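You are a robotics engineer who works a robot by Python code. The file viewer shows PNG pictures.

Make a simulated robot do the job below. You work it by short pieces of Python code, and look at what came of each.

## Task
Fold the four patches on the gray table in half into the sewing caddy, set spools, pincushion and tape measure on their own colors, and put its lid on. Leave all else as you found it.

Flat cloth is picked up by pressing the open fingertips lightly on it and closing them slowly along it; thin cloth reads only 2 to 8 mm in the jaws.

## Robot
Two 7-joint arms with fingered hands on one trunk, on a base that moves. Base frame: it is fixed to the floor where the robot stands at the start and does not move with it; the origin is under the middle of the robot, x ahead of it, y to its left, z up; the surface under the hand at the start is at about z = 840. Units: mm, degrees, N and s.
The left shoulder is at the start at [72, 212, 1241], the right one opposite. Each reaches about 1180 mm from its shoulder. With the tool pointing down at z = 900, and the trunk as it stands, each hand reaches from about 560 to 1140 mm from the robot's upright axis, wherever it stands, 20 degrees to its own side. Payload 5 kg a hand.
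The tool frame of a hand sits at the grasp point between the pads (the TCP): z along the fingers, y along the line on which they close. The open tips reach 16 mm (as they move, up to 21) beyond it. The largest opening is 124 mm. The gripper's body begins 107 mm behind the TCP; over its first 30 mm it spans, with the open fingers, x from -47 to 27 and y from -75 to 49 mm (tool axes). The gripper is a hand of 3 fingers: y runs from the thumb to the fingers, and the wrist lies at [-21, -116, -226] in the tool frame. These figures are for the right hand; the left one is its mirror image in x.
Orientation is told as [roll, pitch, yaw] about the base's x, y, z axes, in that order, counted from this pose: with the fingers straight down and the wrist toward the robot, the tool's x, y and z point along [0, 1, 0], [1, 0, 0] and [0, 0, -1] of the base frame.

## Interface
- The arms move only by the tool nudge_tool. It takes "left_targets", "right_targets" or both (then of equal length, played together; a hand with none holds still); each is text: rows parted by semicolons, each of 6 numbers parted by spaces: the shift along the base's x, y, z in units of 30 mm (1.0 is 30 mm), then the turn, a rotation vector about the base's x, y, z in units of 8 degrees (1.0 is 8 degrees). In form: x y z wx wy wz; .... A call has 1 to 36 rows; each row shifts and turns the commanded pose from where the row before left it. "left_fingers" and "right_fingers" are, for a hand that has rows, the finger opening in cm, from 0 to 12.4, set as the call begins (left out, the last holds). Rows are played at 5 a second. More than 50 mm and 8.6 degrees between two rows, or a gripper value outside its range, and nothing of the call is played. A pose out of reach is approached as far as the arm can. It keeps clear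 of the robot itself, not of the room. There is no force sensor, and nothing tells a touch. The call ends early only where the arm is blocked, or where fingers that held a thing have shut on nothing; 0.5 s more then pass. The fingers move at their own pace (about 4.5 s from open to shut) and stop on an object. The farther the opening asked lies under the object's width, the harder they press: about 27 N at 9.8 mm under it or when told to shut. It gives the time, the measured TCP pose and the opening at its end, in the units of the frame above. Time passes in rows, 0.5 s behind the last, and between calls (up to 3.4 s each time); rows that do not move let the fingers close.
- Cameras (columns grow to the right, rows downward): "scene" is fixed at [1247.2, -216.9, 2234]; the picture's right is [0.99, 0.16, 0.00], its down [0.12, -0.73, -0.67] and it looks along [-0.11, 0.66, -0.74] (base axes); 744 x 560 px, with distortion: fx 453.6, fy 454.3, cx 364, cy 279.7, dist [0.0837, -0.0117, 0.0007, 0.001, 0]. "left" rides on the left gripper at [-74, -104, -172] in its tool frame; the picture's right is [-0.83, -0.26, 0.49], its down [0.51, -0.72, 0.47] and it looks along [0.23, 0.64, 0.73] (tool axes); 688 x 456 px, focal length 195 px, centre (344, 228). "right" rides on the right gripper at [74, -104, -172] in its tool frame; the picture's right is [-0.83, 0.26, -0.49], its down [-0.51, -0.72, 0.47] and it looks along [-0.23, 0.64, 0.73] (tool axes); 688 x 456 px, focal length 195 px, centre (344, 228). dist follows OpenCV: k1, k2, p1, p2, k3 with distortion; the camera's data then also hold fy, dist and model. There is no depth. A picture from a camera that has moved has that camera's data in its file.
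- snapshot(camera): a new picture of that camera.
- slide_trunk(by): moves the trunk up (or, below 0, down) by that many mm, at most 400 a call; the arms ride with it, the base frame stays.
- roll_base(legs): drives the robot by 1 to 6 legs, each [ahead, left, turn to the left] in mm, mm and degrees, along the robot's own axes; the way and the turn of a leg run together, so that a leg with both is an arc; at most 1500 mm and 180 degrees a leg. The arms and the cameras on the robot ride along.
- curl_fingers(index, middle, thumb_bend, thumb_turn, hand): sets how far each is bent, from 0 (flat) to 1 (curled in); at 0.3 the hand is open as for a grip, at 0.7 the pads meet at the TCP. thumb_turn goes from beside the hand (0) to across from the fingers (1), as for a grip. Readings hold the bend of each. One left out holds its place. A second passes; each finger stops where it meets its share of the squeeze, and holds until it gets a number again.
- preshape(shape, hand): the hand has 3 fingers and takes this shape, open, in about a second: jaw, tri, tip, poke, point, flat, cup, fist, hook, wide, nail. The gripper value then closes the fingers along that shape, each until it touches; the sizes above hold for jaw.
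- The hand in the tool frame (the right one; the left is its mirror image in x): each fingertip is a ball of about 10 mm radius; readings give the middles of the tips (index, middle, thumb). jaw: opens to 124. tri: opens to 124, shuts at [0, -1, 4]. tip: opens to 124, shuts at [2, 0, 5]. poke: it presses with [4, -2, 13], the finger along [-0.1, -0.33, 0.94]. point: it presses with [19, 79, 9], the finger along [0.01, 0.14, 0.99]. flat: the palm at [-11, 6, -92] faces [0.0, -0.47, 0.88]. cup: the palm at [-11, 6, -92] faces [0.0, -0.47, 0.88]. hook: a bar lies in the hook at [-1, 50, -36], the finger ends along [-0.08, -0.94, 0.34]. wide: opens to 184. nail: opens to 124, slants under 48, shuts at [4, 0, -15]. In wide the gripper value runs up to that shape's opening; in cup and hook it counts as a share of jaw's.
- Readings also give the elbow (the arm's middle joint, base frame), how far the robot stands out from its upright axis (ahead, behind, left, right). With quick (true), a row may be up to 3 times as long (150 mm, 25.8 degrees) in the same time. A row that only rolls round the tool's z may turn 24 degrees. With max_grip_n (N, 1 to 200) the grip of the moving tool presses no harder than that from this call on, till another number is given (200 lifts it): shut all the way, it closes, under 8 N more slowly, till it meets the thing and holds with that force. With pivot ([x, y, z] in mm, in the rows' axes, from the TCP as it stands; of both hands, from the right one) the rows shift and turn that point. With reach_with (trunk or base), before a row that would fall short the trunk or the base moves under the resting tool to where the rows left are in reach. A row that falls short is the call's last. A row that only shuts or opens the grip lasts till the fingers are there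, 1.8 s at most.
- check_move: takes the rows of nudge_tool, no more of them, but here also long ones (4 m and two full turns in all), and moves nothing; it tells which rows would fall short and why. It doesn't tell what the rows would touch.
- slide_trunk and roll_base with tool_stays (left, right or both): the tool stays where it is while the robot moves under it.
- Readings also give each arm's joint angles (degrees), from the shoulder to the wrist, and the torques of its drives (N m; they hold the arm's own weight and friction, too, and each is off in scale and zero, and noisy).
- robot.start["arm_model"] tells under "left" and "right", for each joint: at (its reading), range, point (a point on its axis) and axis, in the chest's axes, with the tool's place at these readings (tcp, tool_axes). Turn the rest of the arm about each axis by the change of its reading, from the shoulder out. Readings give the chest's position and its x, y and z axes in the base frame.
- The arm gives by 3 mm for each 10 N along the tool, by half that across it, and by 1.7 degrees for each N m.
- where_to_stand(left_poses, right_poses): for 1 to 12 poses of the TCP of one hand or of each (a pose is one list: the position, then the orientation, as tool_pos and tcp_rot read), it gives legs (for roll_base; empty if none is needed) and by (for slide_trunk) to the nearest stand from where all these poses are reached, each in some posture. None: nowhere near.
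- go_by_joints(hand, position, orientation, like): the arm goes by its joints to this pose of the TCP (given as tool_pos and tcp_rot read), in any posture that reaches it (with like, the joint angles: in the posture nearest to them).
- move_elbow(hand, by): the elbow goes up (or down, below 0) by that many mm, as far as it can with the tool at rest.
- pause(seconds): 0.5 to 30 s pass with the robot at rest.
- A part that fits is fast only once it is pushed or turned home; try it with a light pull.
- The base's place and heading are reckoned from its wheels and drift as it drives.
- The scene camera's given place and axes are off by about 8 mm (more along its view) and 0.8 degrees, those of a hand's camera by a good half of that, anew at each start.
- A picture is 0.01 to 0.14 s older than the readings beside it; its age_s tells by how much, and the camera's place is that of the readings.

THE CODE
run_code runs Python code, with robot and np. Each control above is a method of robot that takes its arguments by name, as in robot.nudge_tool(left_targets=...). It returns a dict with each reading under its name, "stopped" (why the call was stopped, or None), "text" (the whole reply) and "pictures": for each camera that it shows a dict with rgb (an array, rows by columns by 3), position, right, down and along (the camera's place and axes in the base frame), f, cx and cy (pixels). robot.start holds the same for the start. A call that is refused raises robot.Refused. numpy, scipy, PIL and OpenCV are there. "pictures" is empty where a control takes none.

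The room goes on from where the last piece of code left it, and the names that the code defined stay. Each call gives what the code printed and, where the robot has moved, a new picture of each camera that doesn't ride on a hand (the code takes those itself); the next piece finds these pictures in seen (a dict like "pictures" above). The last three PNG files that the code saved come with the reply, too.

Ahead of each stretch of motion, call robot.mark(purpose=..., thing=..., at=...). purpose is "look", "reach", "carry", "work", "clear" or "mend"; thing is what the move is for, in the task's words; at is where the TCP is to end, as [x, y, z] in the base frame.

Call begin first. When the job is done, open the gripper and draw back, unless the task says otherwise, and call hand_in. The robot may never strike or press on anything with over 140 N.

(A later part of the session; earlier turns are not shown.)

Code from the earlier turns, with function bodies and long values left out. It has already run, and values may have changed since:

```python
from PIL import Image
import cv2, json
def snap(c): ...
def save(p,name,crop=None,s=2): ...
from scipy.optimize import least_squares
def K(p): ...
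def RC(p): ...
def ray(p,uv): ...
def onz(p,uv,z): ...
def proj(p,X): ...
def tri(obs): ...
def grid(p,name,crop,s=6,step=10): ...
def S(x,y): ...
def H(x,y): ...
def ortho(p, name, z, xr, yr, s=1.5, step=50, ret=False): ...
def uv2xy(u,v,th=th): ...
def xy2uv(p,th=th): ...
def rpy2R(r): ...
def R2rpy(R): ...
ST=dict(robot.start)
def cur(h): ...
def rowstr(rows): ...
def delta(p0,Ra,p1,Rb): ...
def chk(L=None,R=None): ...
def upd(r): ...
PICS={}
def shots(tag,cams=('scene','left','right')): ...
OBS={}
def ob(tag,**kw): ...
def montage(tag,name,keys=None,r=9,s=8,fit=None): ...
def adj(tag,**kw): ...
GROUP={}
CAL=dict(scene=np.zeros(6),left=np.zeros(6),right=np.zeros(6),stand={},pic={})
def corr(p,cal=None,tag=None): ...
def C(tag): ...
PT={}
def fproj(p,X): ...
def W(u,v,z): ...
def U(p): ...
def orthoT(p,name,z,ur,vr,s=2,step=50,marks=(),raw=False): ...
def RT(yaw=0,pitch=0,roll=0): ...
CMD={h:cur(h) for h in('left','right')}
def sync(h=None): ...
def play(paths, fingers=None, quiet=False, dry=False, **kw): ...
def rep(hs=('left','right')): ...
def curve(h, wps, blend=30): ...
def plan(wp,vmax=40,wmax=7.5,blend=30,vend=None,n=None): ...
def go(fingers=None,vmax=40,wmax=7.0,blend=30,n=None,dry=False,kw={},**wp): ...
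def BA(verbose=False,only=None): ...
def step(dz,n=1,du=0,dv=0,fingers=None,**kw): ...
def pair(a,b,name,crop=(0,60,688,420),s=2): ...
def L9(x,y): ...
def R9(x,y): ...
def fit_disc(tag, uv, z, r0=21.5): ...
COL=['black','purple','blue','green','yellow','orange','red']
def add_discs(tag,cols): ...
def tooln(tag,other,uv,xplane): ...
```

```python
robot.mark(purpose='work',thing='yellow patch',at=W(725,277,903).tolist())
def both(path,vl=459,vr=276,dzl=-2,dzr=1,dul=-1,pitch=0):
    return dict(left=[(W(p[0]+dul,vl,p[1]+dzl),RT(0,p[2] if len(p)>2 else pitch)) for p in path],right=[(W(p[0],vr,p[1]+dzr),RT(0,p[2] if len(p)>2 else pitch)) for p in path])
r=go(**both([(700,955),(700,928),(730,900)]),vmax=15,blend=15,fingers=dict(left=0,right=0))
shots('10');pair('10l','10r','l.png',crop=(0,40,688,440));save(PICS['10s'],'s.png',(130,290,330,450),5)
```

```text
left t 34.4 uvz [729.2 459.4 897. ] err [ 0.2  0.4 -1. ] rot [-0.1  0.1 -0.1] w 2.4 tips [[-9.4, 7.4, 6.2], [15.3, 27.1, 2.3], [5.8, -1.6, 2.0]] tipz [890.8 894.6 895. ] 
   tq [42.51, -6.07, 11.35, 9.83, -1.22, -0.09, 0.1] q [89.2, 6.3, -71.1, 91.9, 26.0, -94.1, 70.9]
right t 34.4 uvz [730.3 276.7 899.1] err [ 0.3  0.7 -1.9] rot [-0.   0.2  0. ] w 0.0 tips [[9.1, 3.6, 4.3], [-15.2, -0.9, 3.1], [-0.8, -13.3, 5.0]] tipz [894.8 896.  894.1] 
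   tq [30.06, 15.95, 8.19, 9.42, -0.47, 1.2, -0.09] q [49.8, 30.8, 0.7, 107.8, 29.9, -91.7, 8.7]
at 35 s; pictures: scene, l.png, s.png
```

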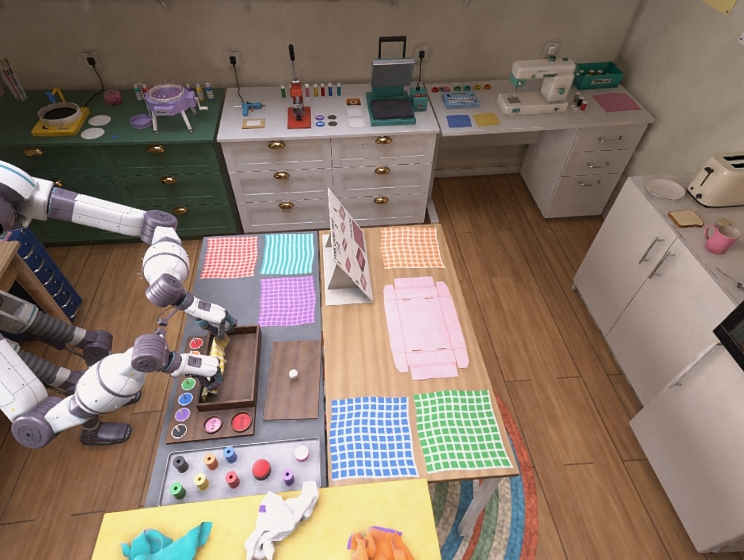

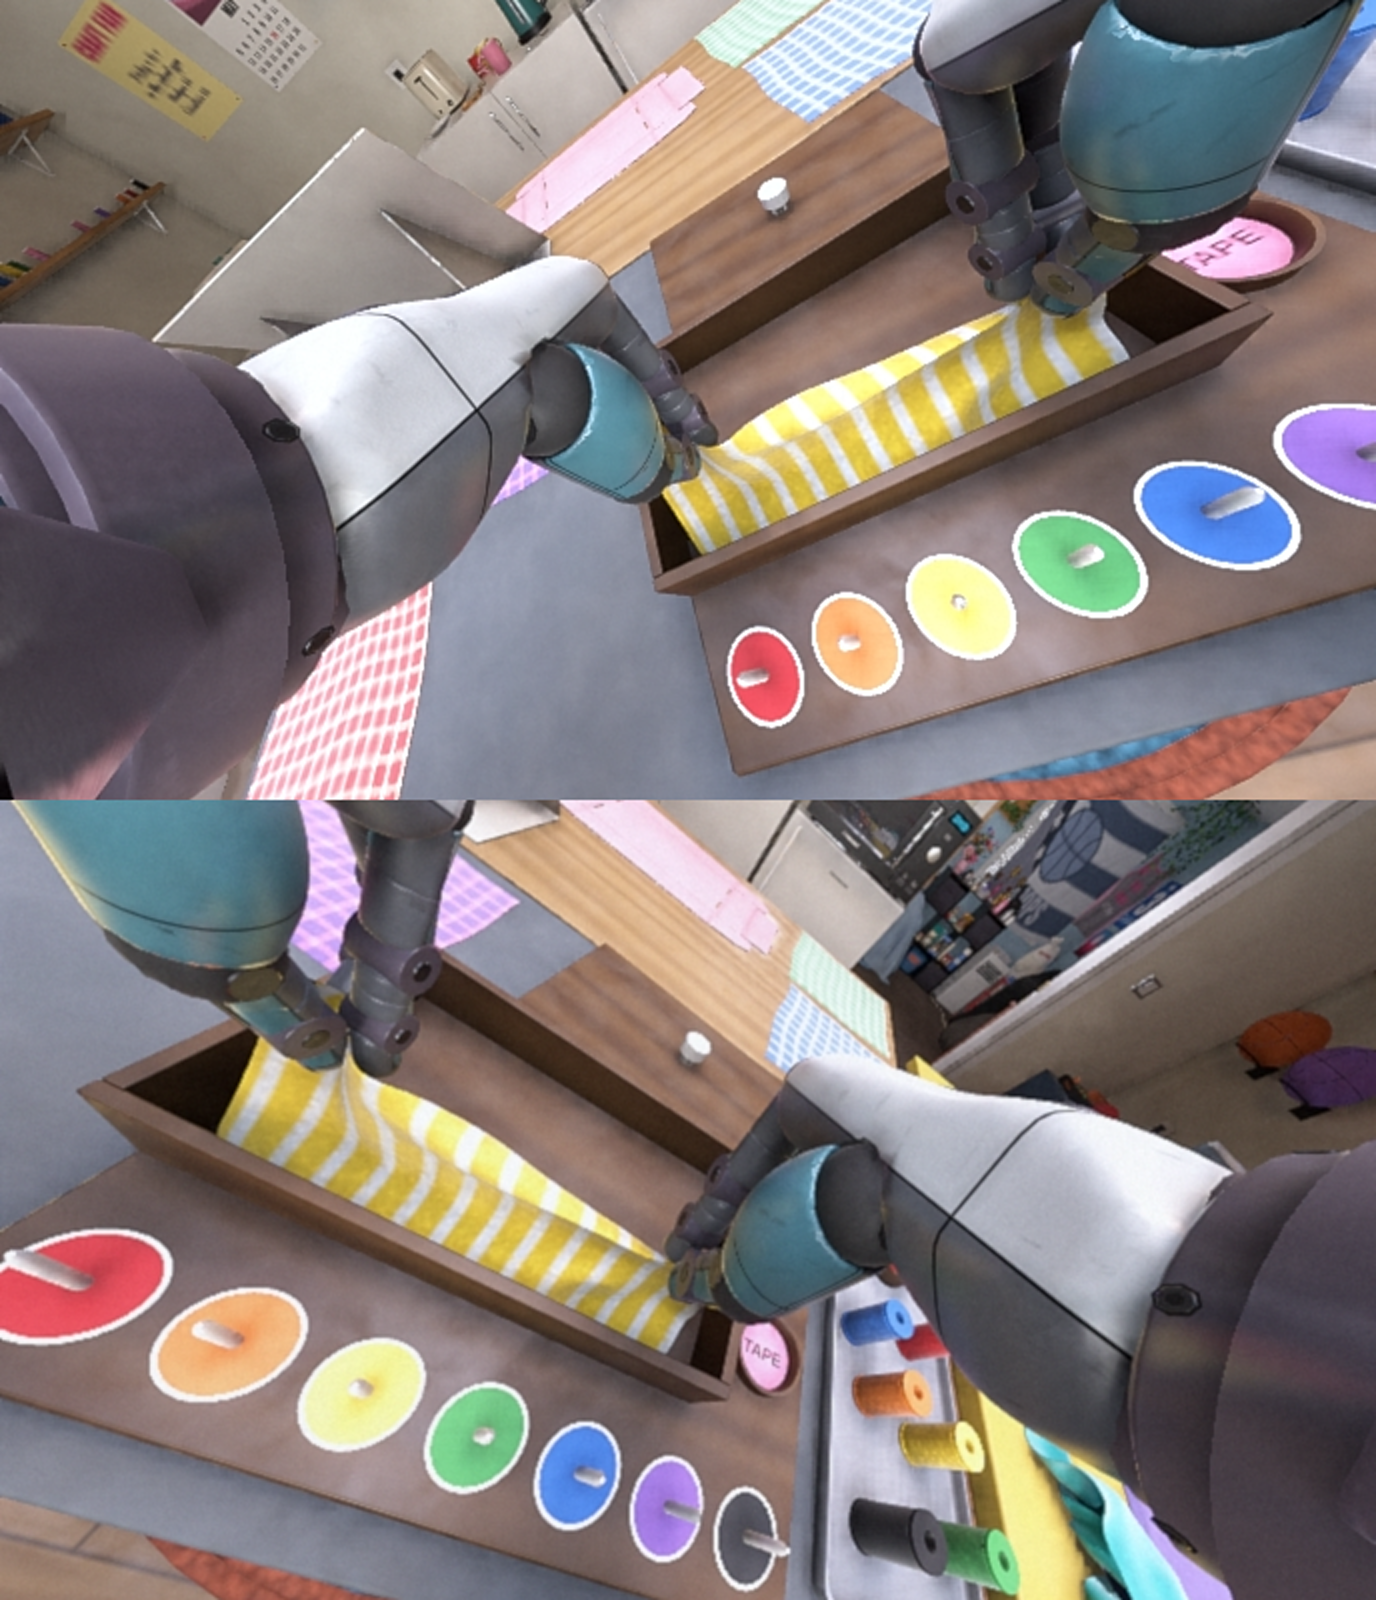

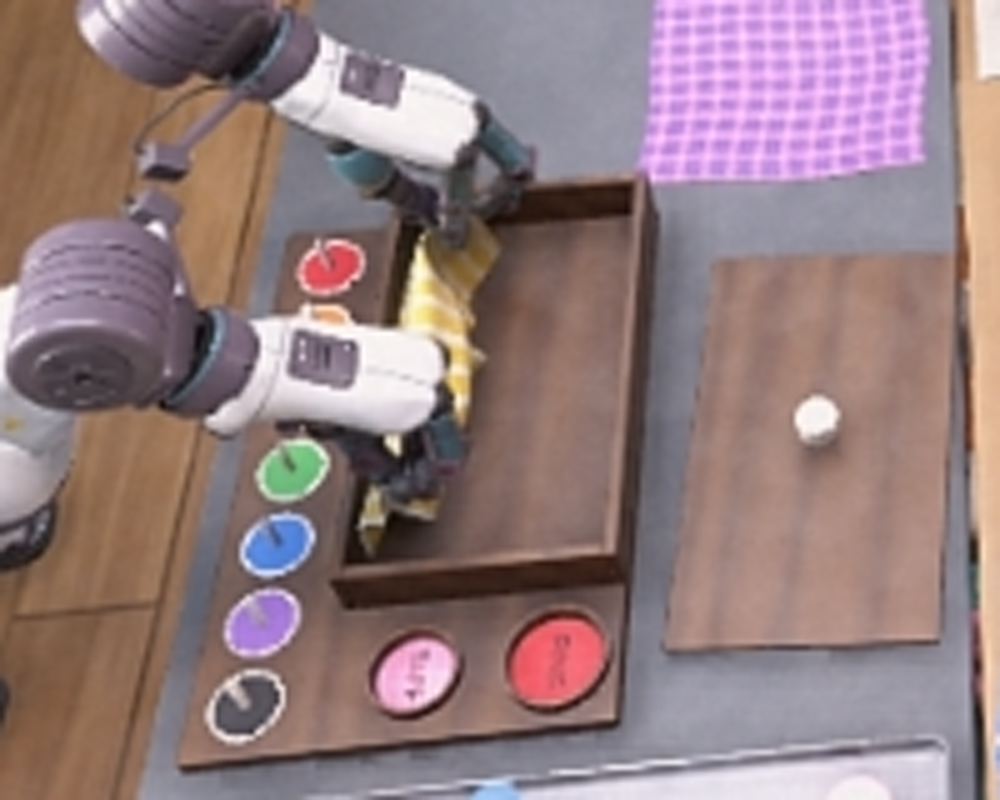

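```python
def avg(cam,n=4):
    ims=[robot.snapshot(camera=cam)['pictures'][cam]['rgb'].astype(np.float32) for i in range(n)]
    return np.mean(ims,0)
im=avg('scene');print(np.abs(im-PICS['10s']['rgb']).mean())
save(im,'s.png',(190,320,260,415),12)
for uv in[(130+435/5,290+520/5),(130+485/5,290+358/5),(130+498/5,290+248/5),(130+368/5,290+555/5)]:
    print([U(onz(C('10s'),np.array(uv)-.4,z)) for z in(812,840,870)])
```

```text
1.0819211
[array([730.4, 277.6, 812. ]), array([738.7, 262.1, 840. ]), array([747.6, 245.4, 870. ])]
[array([749.3, 401.7, 812. ]), array([757.2, 383.7, 840. ]), array([765.7, 364.4, 870. ])]
[array([748.2, 495.9, 812. ]), array([756.2, 476.1, 840. ]), array([764.7, 454.9, 870. ])]
[array([689.9, 256.4, 812. ]), array([699. , 241.3, 840. ]), array([708.7, 225.1, 870. ])]
at 35 s; pictures: s.png
```

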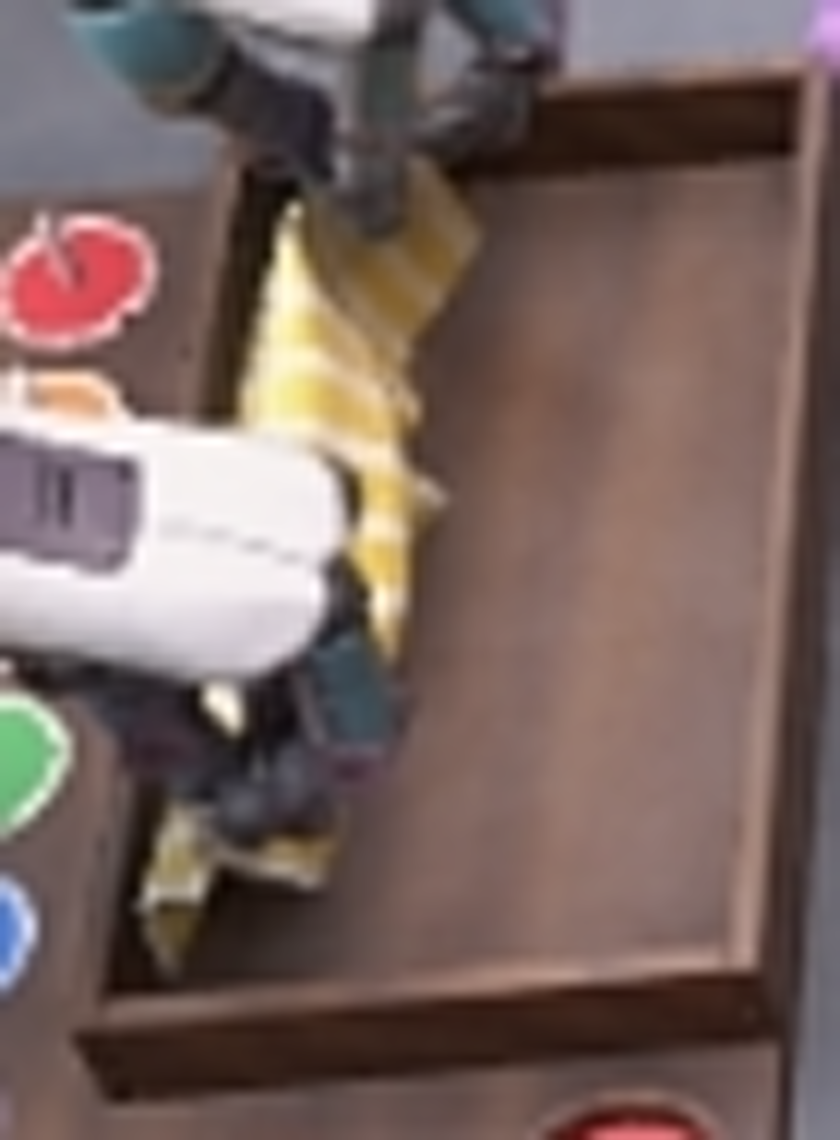

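```python
robot.mark(purpose='work',thing='yellow patch',at=W(815,276,836).tolist())
r=upd(robot.curl_fingers(middle=0.7,hand='left'));rep(['left']);print(ST['left_bend'])
r=go(**both([(790,880),(812,858)]),vmax=13,blend=15)
shots('11');pair('11l','11r','l.png',crop=(0,40,688,440));save(PICS['11s'],'s.png',(190,310,280,420),9)
```

```text
left t 35.5 uvz [729.3 459.8 897.1] err [ 0.3  0.8 -0.9] rot [-0.1  0.1 -0.1] w 3.1 tips [[-9.4, 7.4, 6.2], [16.0, 17.8, 7.4], [5.8, -1.6, 2.0]] tipz [890.9 889.6 895.1] 
   tq [43.27, -5.66, 11.45, 9.83, -1.22, -0.11, 0.06] q [89.2, 6.3, -71.1, 92.0, 26.0, -94.0, 70.9]
[0.66, 0.63, 0.7, 1.0]
left t 37.9 uvz [811.2 459.5 855. ] err [ 0.2  0.5 -1. ] rot [ 0.   0.  -0.1] w 3.1 tips [[-9.4, 7.4, 6.2], [16.3, 15.0, 7.1], [6.1, -2.9, 2.2]] tipz [848.8 847.9 852.8] 
   tq [46.22, -5.54, 10.79, 9.55, -1.09, 0.06, 0.15] q [90.4, 3.5, -71.7, 76.7, 26.3, -82.9, 66.0]
right t 37.9 uvz [811.9 276.4 856.9] err [-0.1  0.4 -2.1] rot [ 0.   0.2 -0. ] w 0.0 tips [[9.1, 3.6, 4.3], [-15.2, -0.9, 3.1], [-0.8, -13.3, 5.0]] tipz [852.6 853.8 851.9] 
   tq [35.02, 14.52, 7.96, 11.81, -0.41, 1.23, -0.02] q [56.5, 27.9, -4.1, 93.1, 27.0, -83.5, 5.4]
at 38 s; pictures: scene, l.png, s.png
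```

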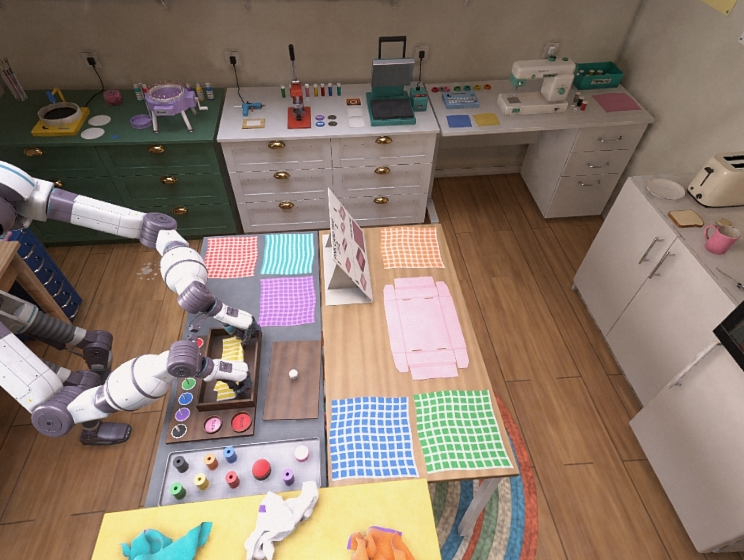

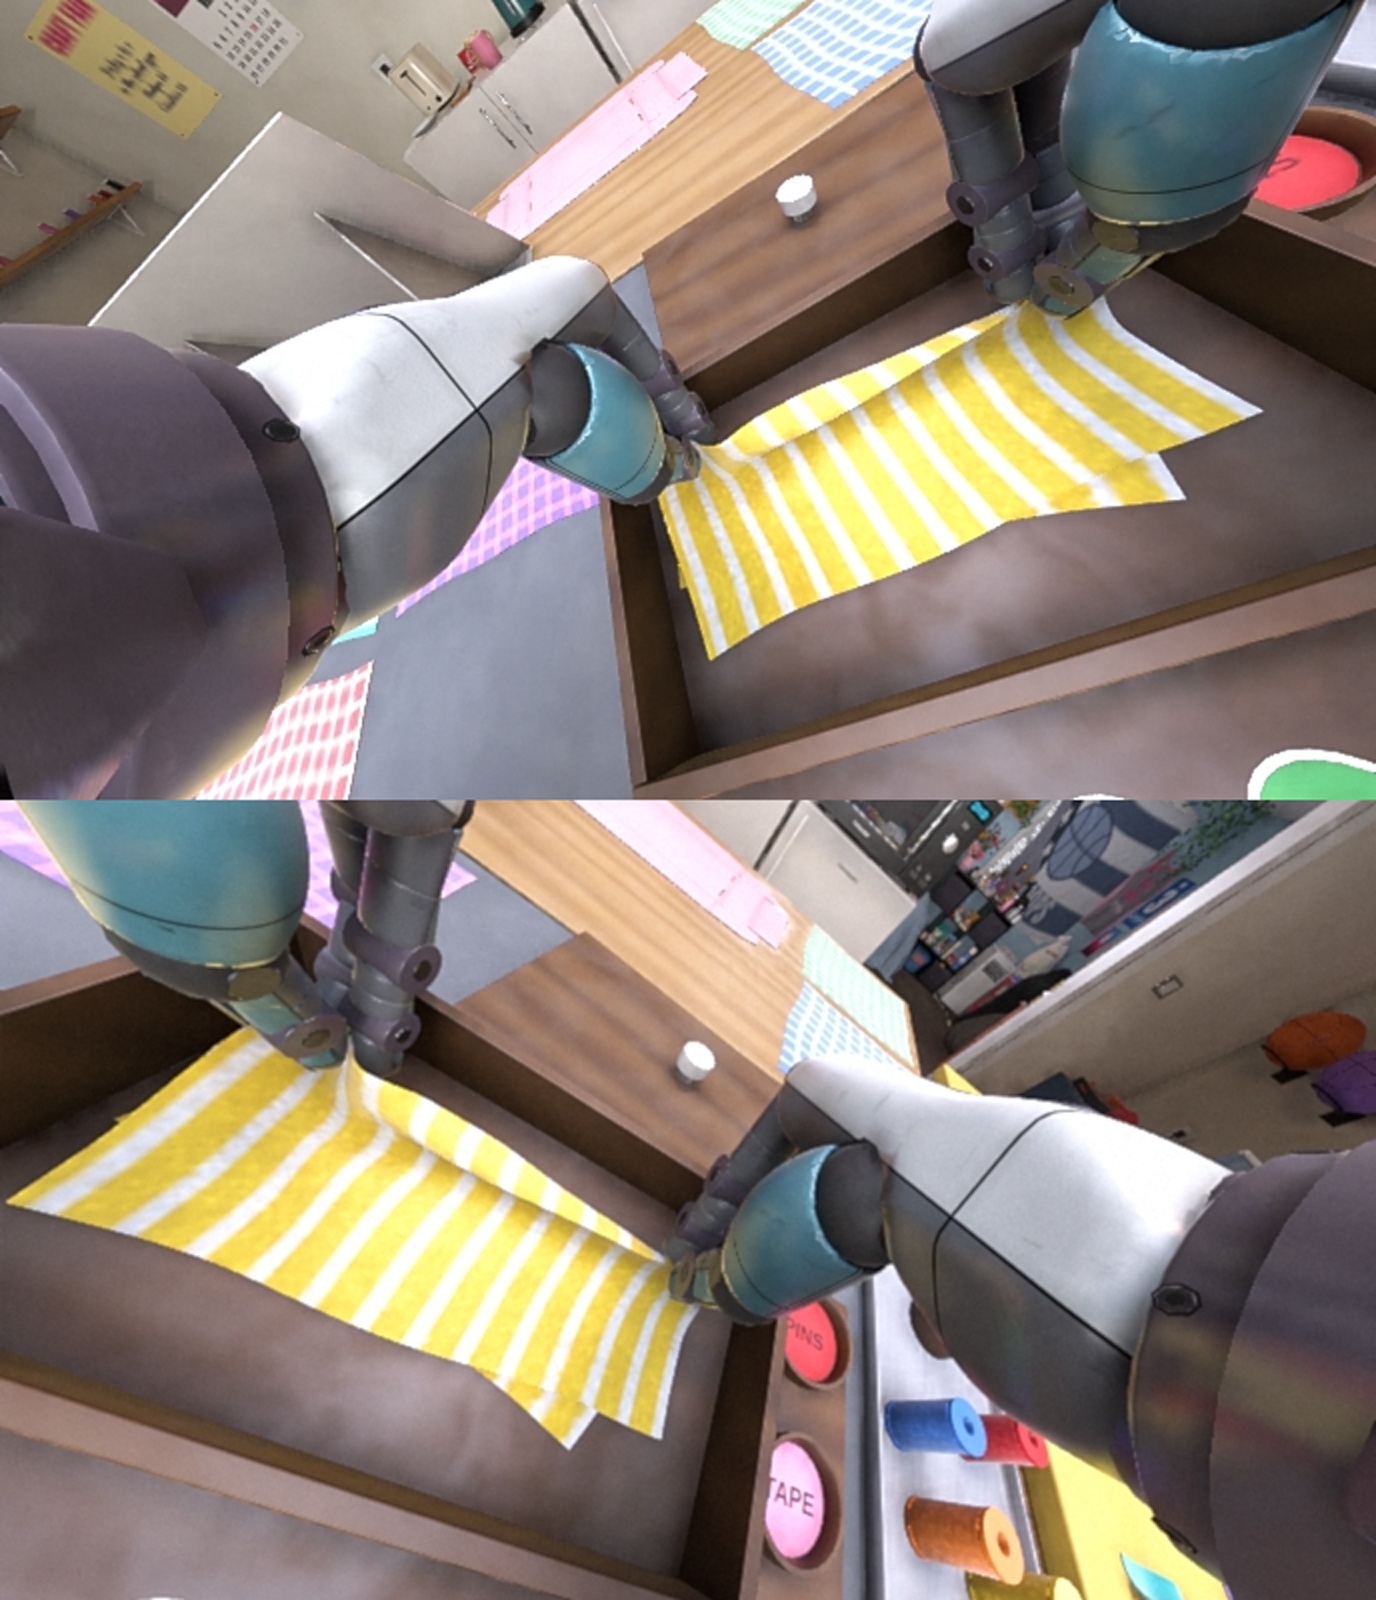

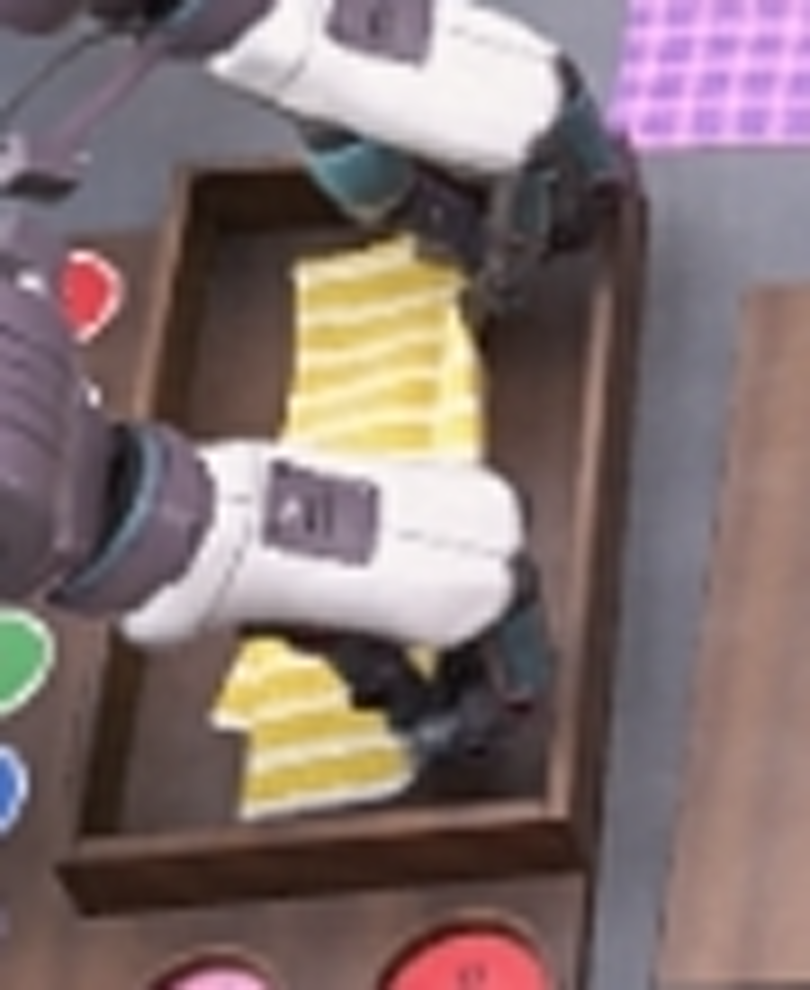

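```python
for t in('10','11'):
    for h in'lr':CAL['pic'][t+h]=CAL['pic']['9'+h]
def duo(t,z,ur,vr,name='s.png',s=2.2):
    Image.fromarray(np.hstack([orthoT(C(t+h),None,z,ur,vr,s) for h in'lr'])).save(name)
duo('11',814,(670,880),(200,540))
```

```text
at 38 s; pictures: s.png
```

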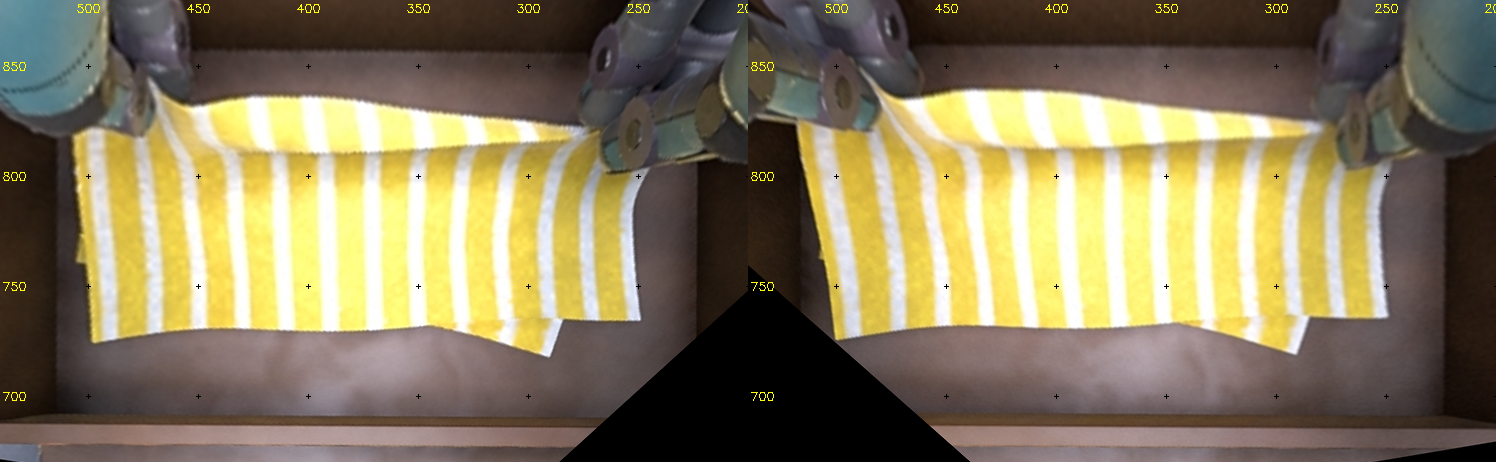

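```python
robot.mark(purpose='work',thing='yellow patch',at=W(814,279,838).tolist())
r=go(**both([(814,838)],vl=462,vr=279),vmax=10)
robot.mark(purpose='clear',thing='yellow patch',at=W(812,279,880).tolist())
def rel(hs,dzs,du=0,dv=0): return {h:[(CMD[h][0]+W(du*z/dzs[-1],dv*z/dzs[-1],z),CMD[h][1]) for z in dzs] for h in hs}
r=play(rel(('left','right'),[0.2,0.4,0.6,1,3,8,16,26,36,42]),dict(left=18,right=18))
shots('12');pair('12l','12r','l.png',crop=(0,40,688,440));save(PICS['12s'],'r.png',(190,310,280,420),9)
for h in'lr':CAL['pic']['12'+h]=CAL['pic']['9'+h]
duo('12',814,(670,880),(200,540))
```

```text
left t 39.3 uvz [809.8 460.4 840. ] err [-3.2 -1.6  4. ] rot [ 0.3 -1.1 -0.2] w 3.5 tips [[-9.4, 7.4, 6.2], [15.8, 14.8, 6.9], [6.1, -2.9, 2.2]] tipz [833.9 833.4 837.7] 
   tq [43.32, -0.66, 9.35, 4.7, -1.82, -0.4, 0.23] q [89.2, 3.7, -72.3, 76.7, 24.4, -81.5, 66.6]
right t 39.3 uvz [812.5 278.8 839.8] err [-1.5 -0.2  0.8] rot [ 0.1  0.  -0.1] w 0.0 tips [[9.1, 3.6, 4.3], [-15.2, -0.9, 3.1], [-0.8, -13.3, 5.0]] tipz [835.5 836.7 834.8] 
   tq [31.97, 14.24, 6.48, 10.41, -0.25, 0.99, -0.08] q [55.6, 27.4, -4.4, 92.2, 26.4, -81.5, 5.3]
left t 42.4 uvz [813.3 462.8 876.5] err [ 0.3  0.8 -1.5] rot [-0.1 -0.  -0.1] w 17.5 tips [[-7.2, 18.8, 5.7], [14.6, 18.9, 5.4], [-0.1, -19.6, 4.2]] tipz [870.8 871.1 872.3] 
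   tq [46.53, -6.81, 10.85, 10.0, -0.8, 0.2, 0.06] q [91.5, 3.8, -70.7, 77.7, 27.2, -84.3, 65.3]
right t 42.4 uvz [814.4 279.2 879. ] err [ 0.4  0.2 -2. ] rot [-0.   0.2  0. ] w 16.8 tips [[9.4, 19.1, 5.0], [-17.0, 19.1, 5.1], [-1.3, -19.4, 3.4]] tipz [873.9 873.8 875.7] 
   tq [36.3, 14.14, 7.79, 11.83, -0.05, 1.14, 0.01] q [58.1, 27.6, -3.9, 93.8, 26.9, -85.8, 5.5]
at 42 s; pictures: scene, l.png, r.png, s.png
```

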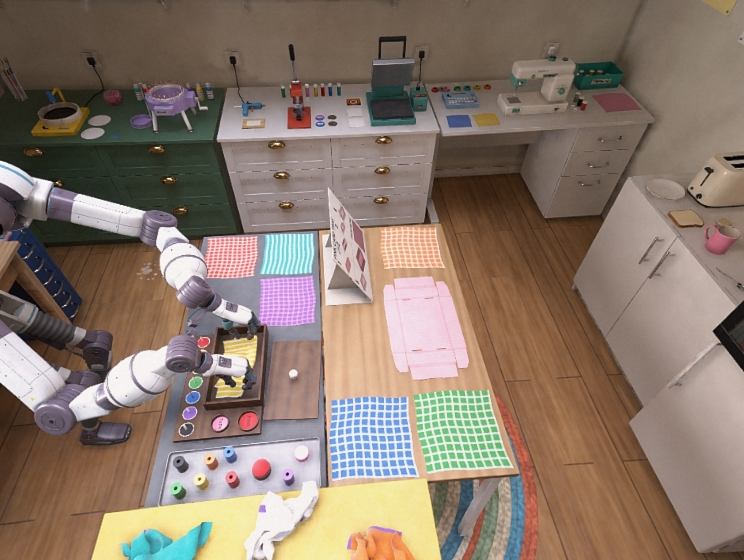

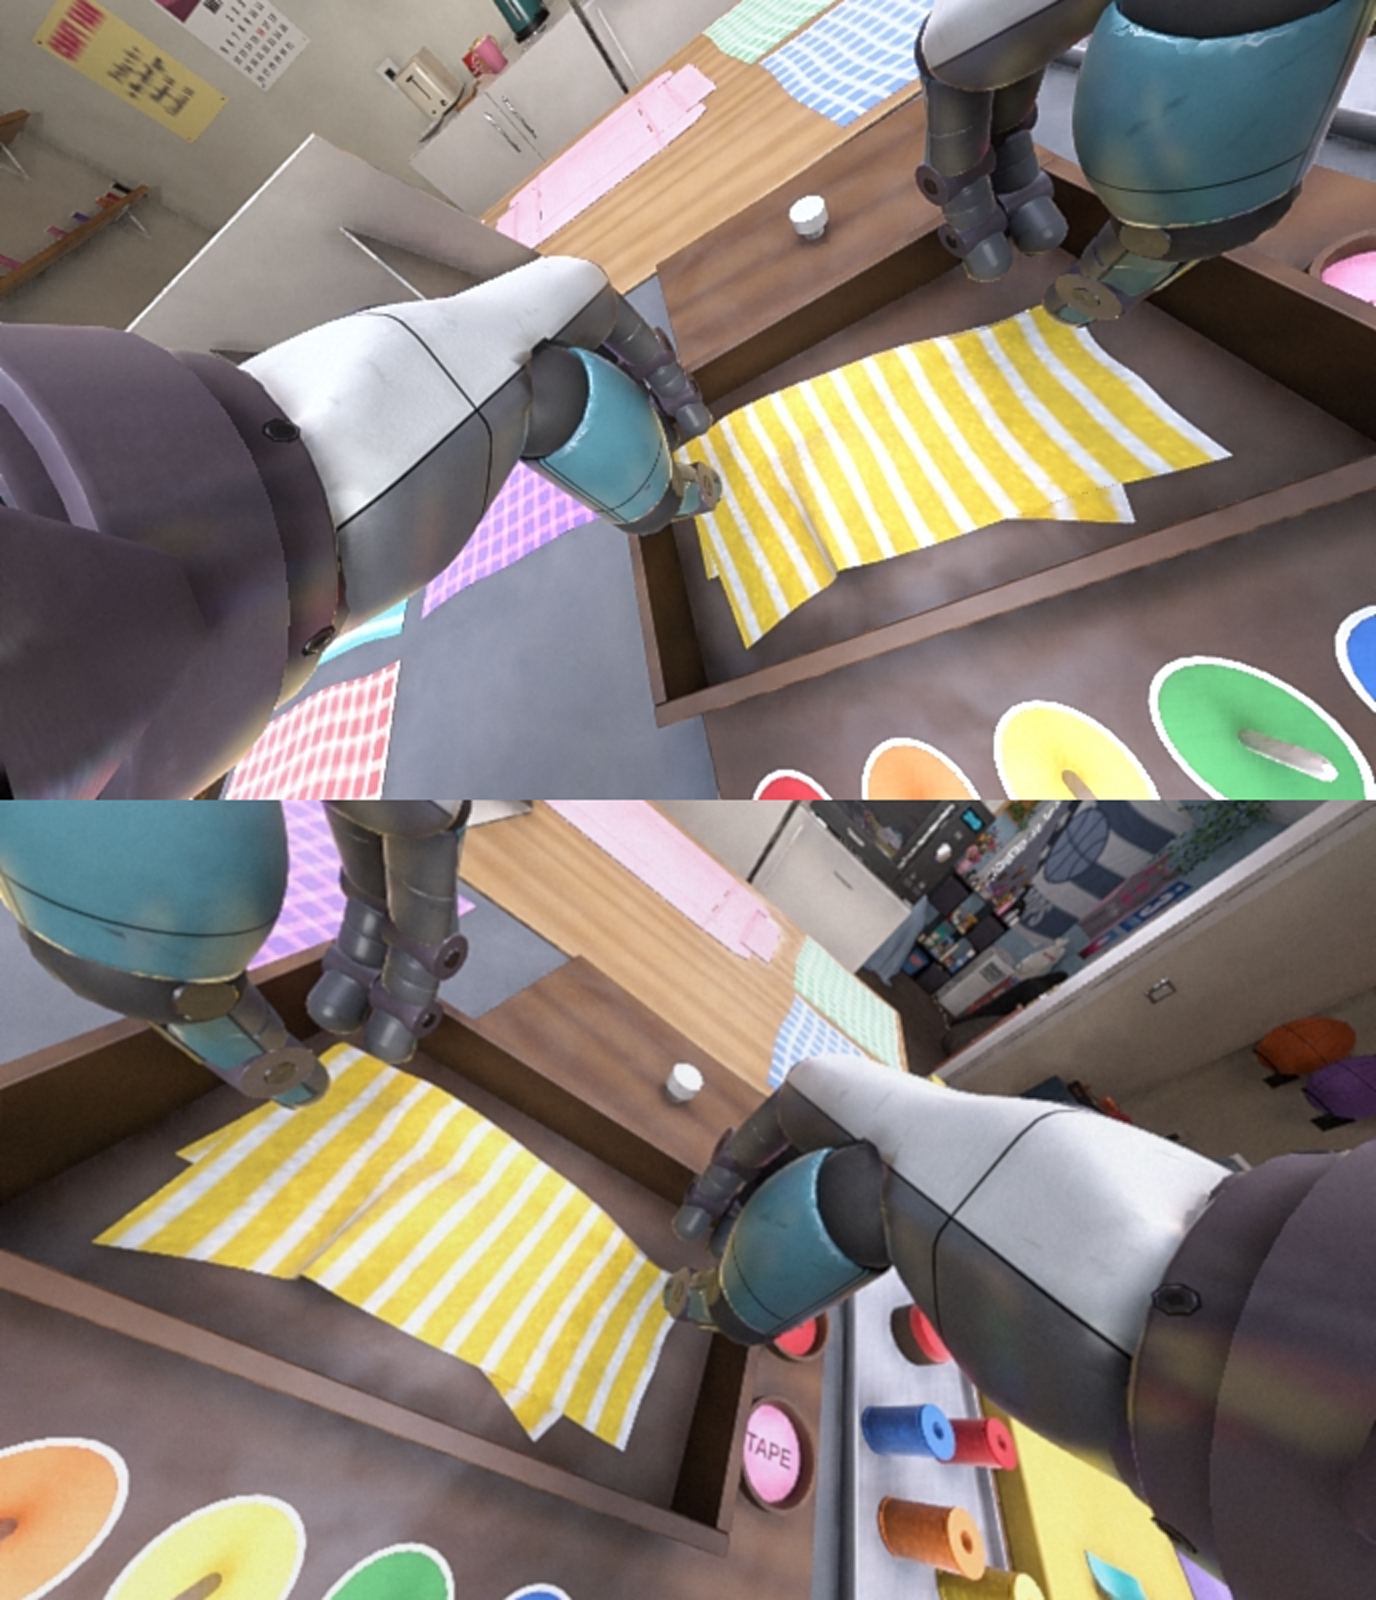

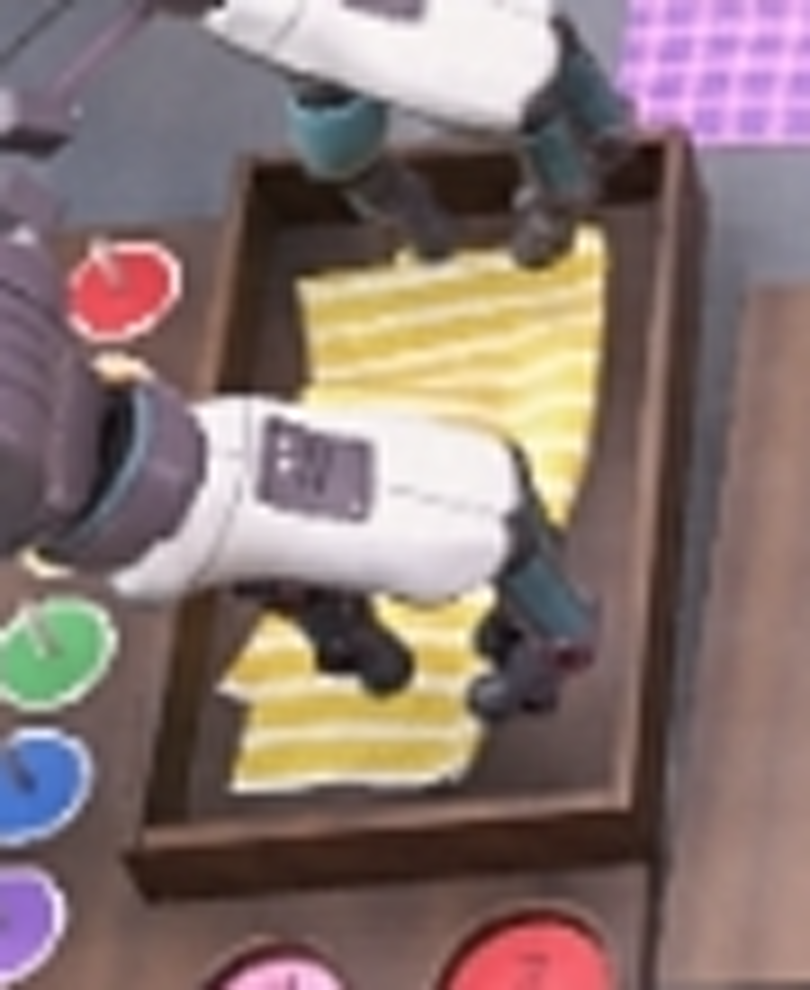

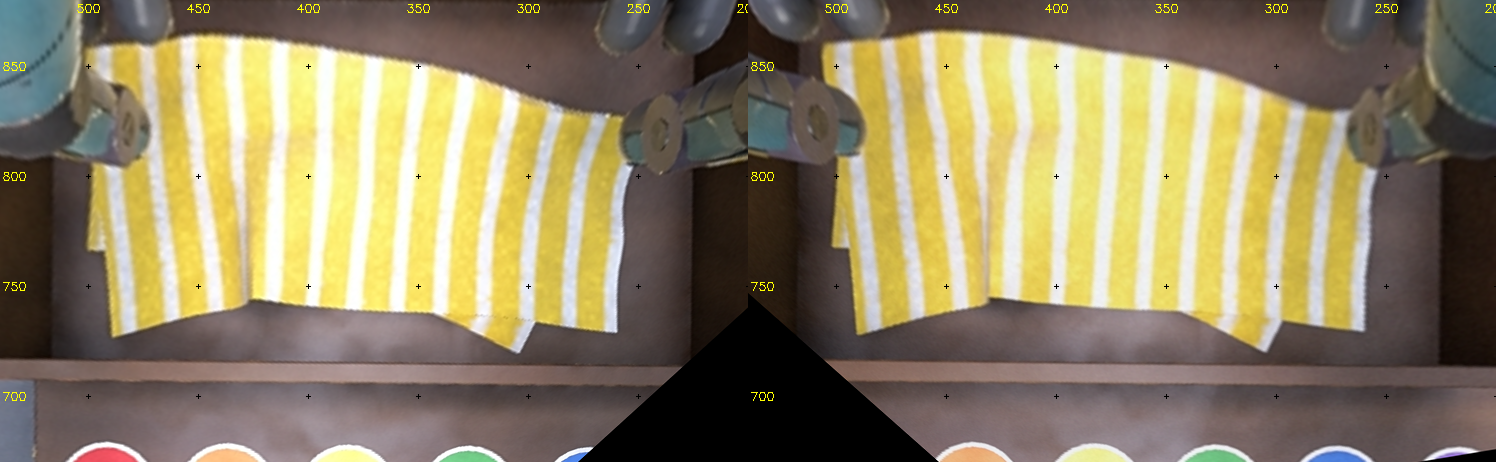

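```python
def Z(x,y,x0=190,y0=310,s=9): return np.array([x0+(x+.5)/s-.5,y0+(y+.5)/s-.5])
print('mid PIP',tooln('12s','12r',Z(572,657),-28),'edge',tooln('12s','12r',Z(598,640),-20),'idx tip',tooln('12s','12r',Z(495,640),9),'mid tip',tooln('12s','12r',Z(492,695),-17),'thumb',tooln('12s','12r',Z(388,672),0))
print('shut: mid PIP',tooln('11s','11r',Z(515,700),-28),'edge',tooln('11s','11r',Z(552,670),-20),'mid tip',tooln('11s','11r',Z(432,738),-15))
a=orthoT(C('12s'),None,815,(560,1100),(90,560),1.6);b=orthoT(C('1s'),None,815,(560,1100),(90,560),1.6)
Image.fromarray(np.hstack([b,a])).save('s.png')
for c in COL:
    try: u,rad,n,e=fit_disc('12s',proj(C('12s'),PT[c+'disc']+W(26,0,0))[0],815);print(c,U(onz(C('12s'),u,815)),rad,n,e)
    except Exception as ex: print(c,ex)
for t,f,d in(('12l',L9,dict(NL=(657,727),FR=(1042,143))),('12r',R9,dict(NR=(727,1556)))):
    for k,v in d.items(): print(t,k,U(onz(C(t),f(*v),856.8)))
print(U(onz(C('12r'),R9(580,955),807.5)),U(PT['lidFL']))
```

```text
mid PIP [-28.   55.6 -31.2] edge [-20.   63.5 -27.6] idx tip [ 9.  17.  16.1] mid tip [-17.   19.2  10. ] thumb [  0.  -20.9  16.8]
shut: mid PIP [-28.   34.5 -31.6] edge [-20.   47.8 -36.4] mid tip [-15.   -4.6  13.9]
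black [652.3 162.  815. ] 23.60456523473995 71 0.3276284330994095
purple [652.9 217.  815. ] 23.550401746779457 72 0.2620231878423649
blue [653.5 272.  815. ] 23.718098978507452 70 0.14647165144831398
green [654.1 326.9 815. ] 23.527825108332983 70 0.24749756724930272
yellow [651.6 377.2 815. ] 18.326397920105705 4 0.006156239445600065
orange [654.8 435.8 815. ] 24.06073413058645 15 0.15613645775635732
red [655.7 491.6 815. ] 23.73972841436204 58 0.30196518834506847
12l NL [708.3 524.5 856.8]
12l FR [893.2 211.1 856.8]
12r NR [706.4 217.7 856.8]
[1089.9  463.7  807.5] [1086.   462.4  807.7]
at 42 s; pictures: s.png
```

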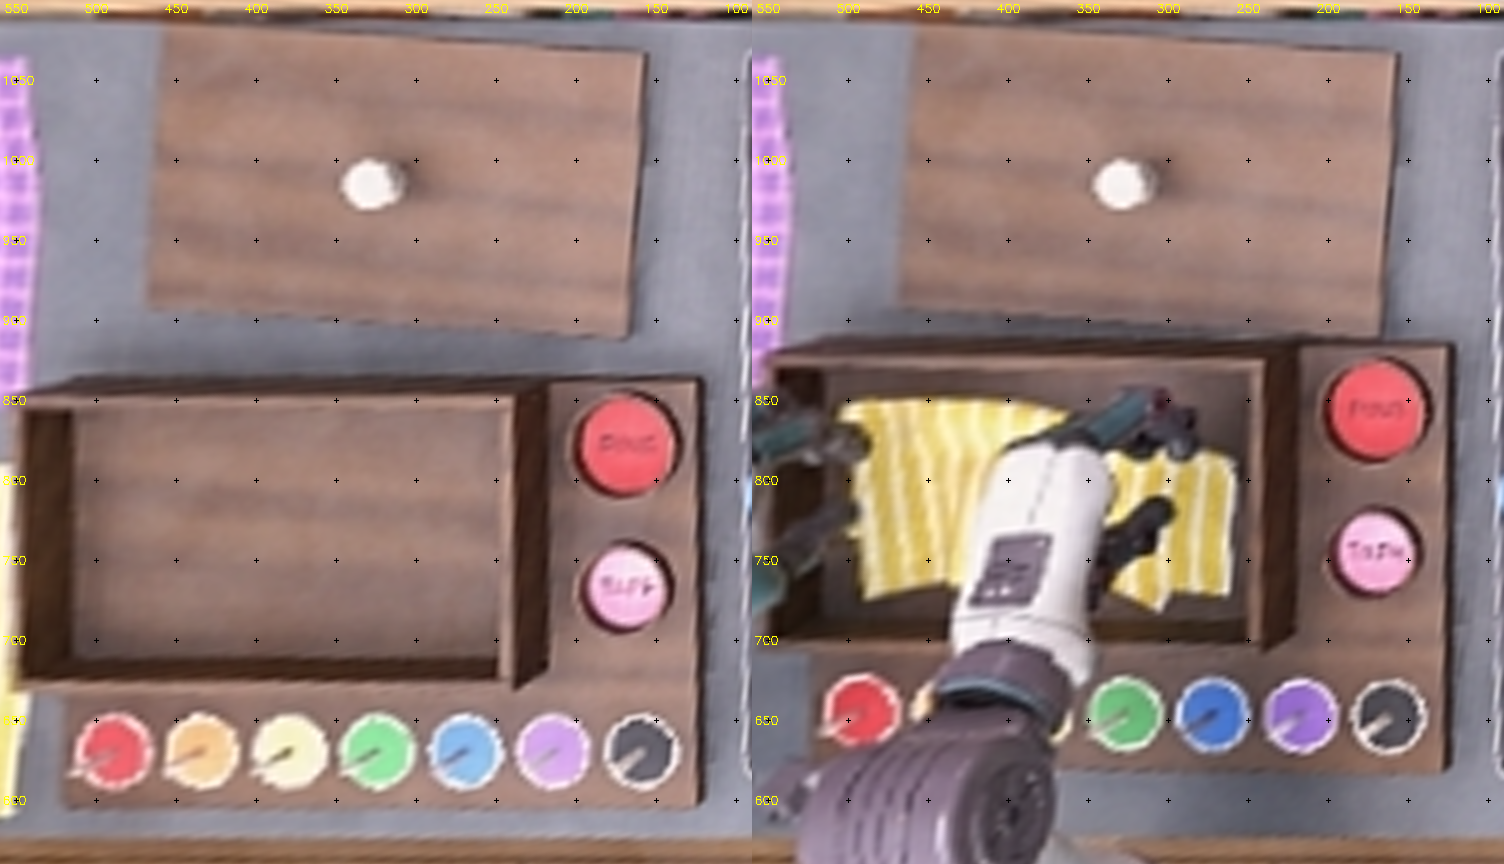

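```python
robot.mark(purpose='mend',thing='yellow patch',at=W(779,275,831).tolist())
Rp=RT(0,-2)
r=go(left=[(W(779,467,872),Rp),(W(779,467,828),Rp)],right=[(W(779,275,874),Rp),(W(779,275,831),Rp)],fingers=dict(left=44,right=44),vmax=11,blend=12)
shots('13');pair('13l','13r','l.png',crop=(0,40,688,440));save(PICS['13s'],'r.png',(190,310,280,420),9)
```

```text
left t 44.7 uvz [778.1 467.7 831.2] err [-0.9  0.7  3.2] rot [-0.2 -0.1 -0.2] w 42.7 tips [[-8.6, 32.2, 4.9], [15.3, 31.1, 4.9], [-0.3, -31.6, 2.5]] tipz [827.5 827.4 827.5] 
   tq [39.64, -6.31, 7.97, 8.13, -0.38, -0.27, 0.0] q [87.2, 6.1, -73.4, 83.2, 22.2, -83.7, 69.5]
right t 44.7 uvz [778.7 275.6 837.3] err [-0.3  0.6  6.3] rot [-0.3  0.2 -0.1] w 44.4 tips [[8.5, 32.5, 4.2], [-16.1, 31.1, 4.5], [0.5, -31.3, 3.0]] tipz [834.  833.8 833.4] 
   tq [22.73, 12.84, 3.04, 5.09, -0.06, -0.12, -0.2] q [50.3, 28.2, -1.8, 98.5, 26.5, -81.3, 5.9]
at 45 s; pictures: scene, l.png, r.png
```

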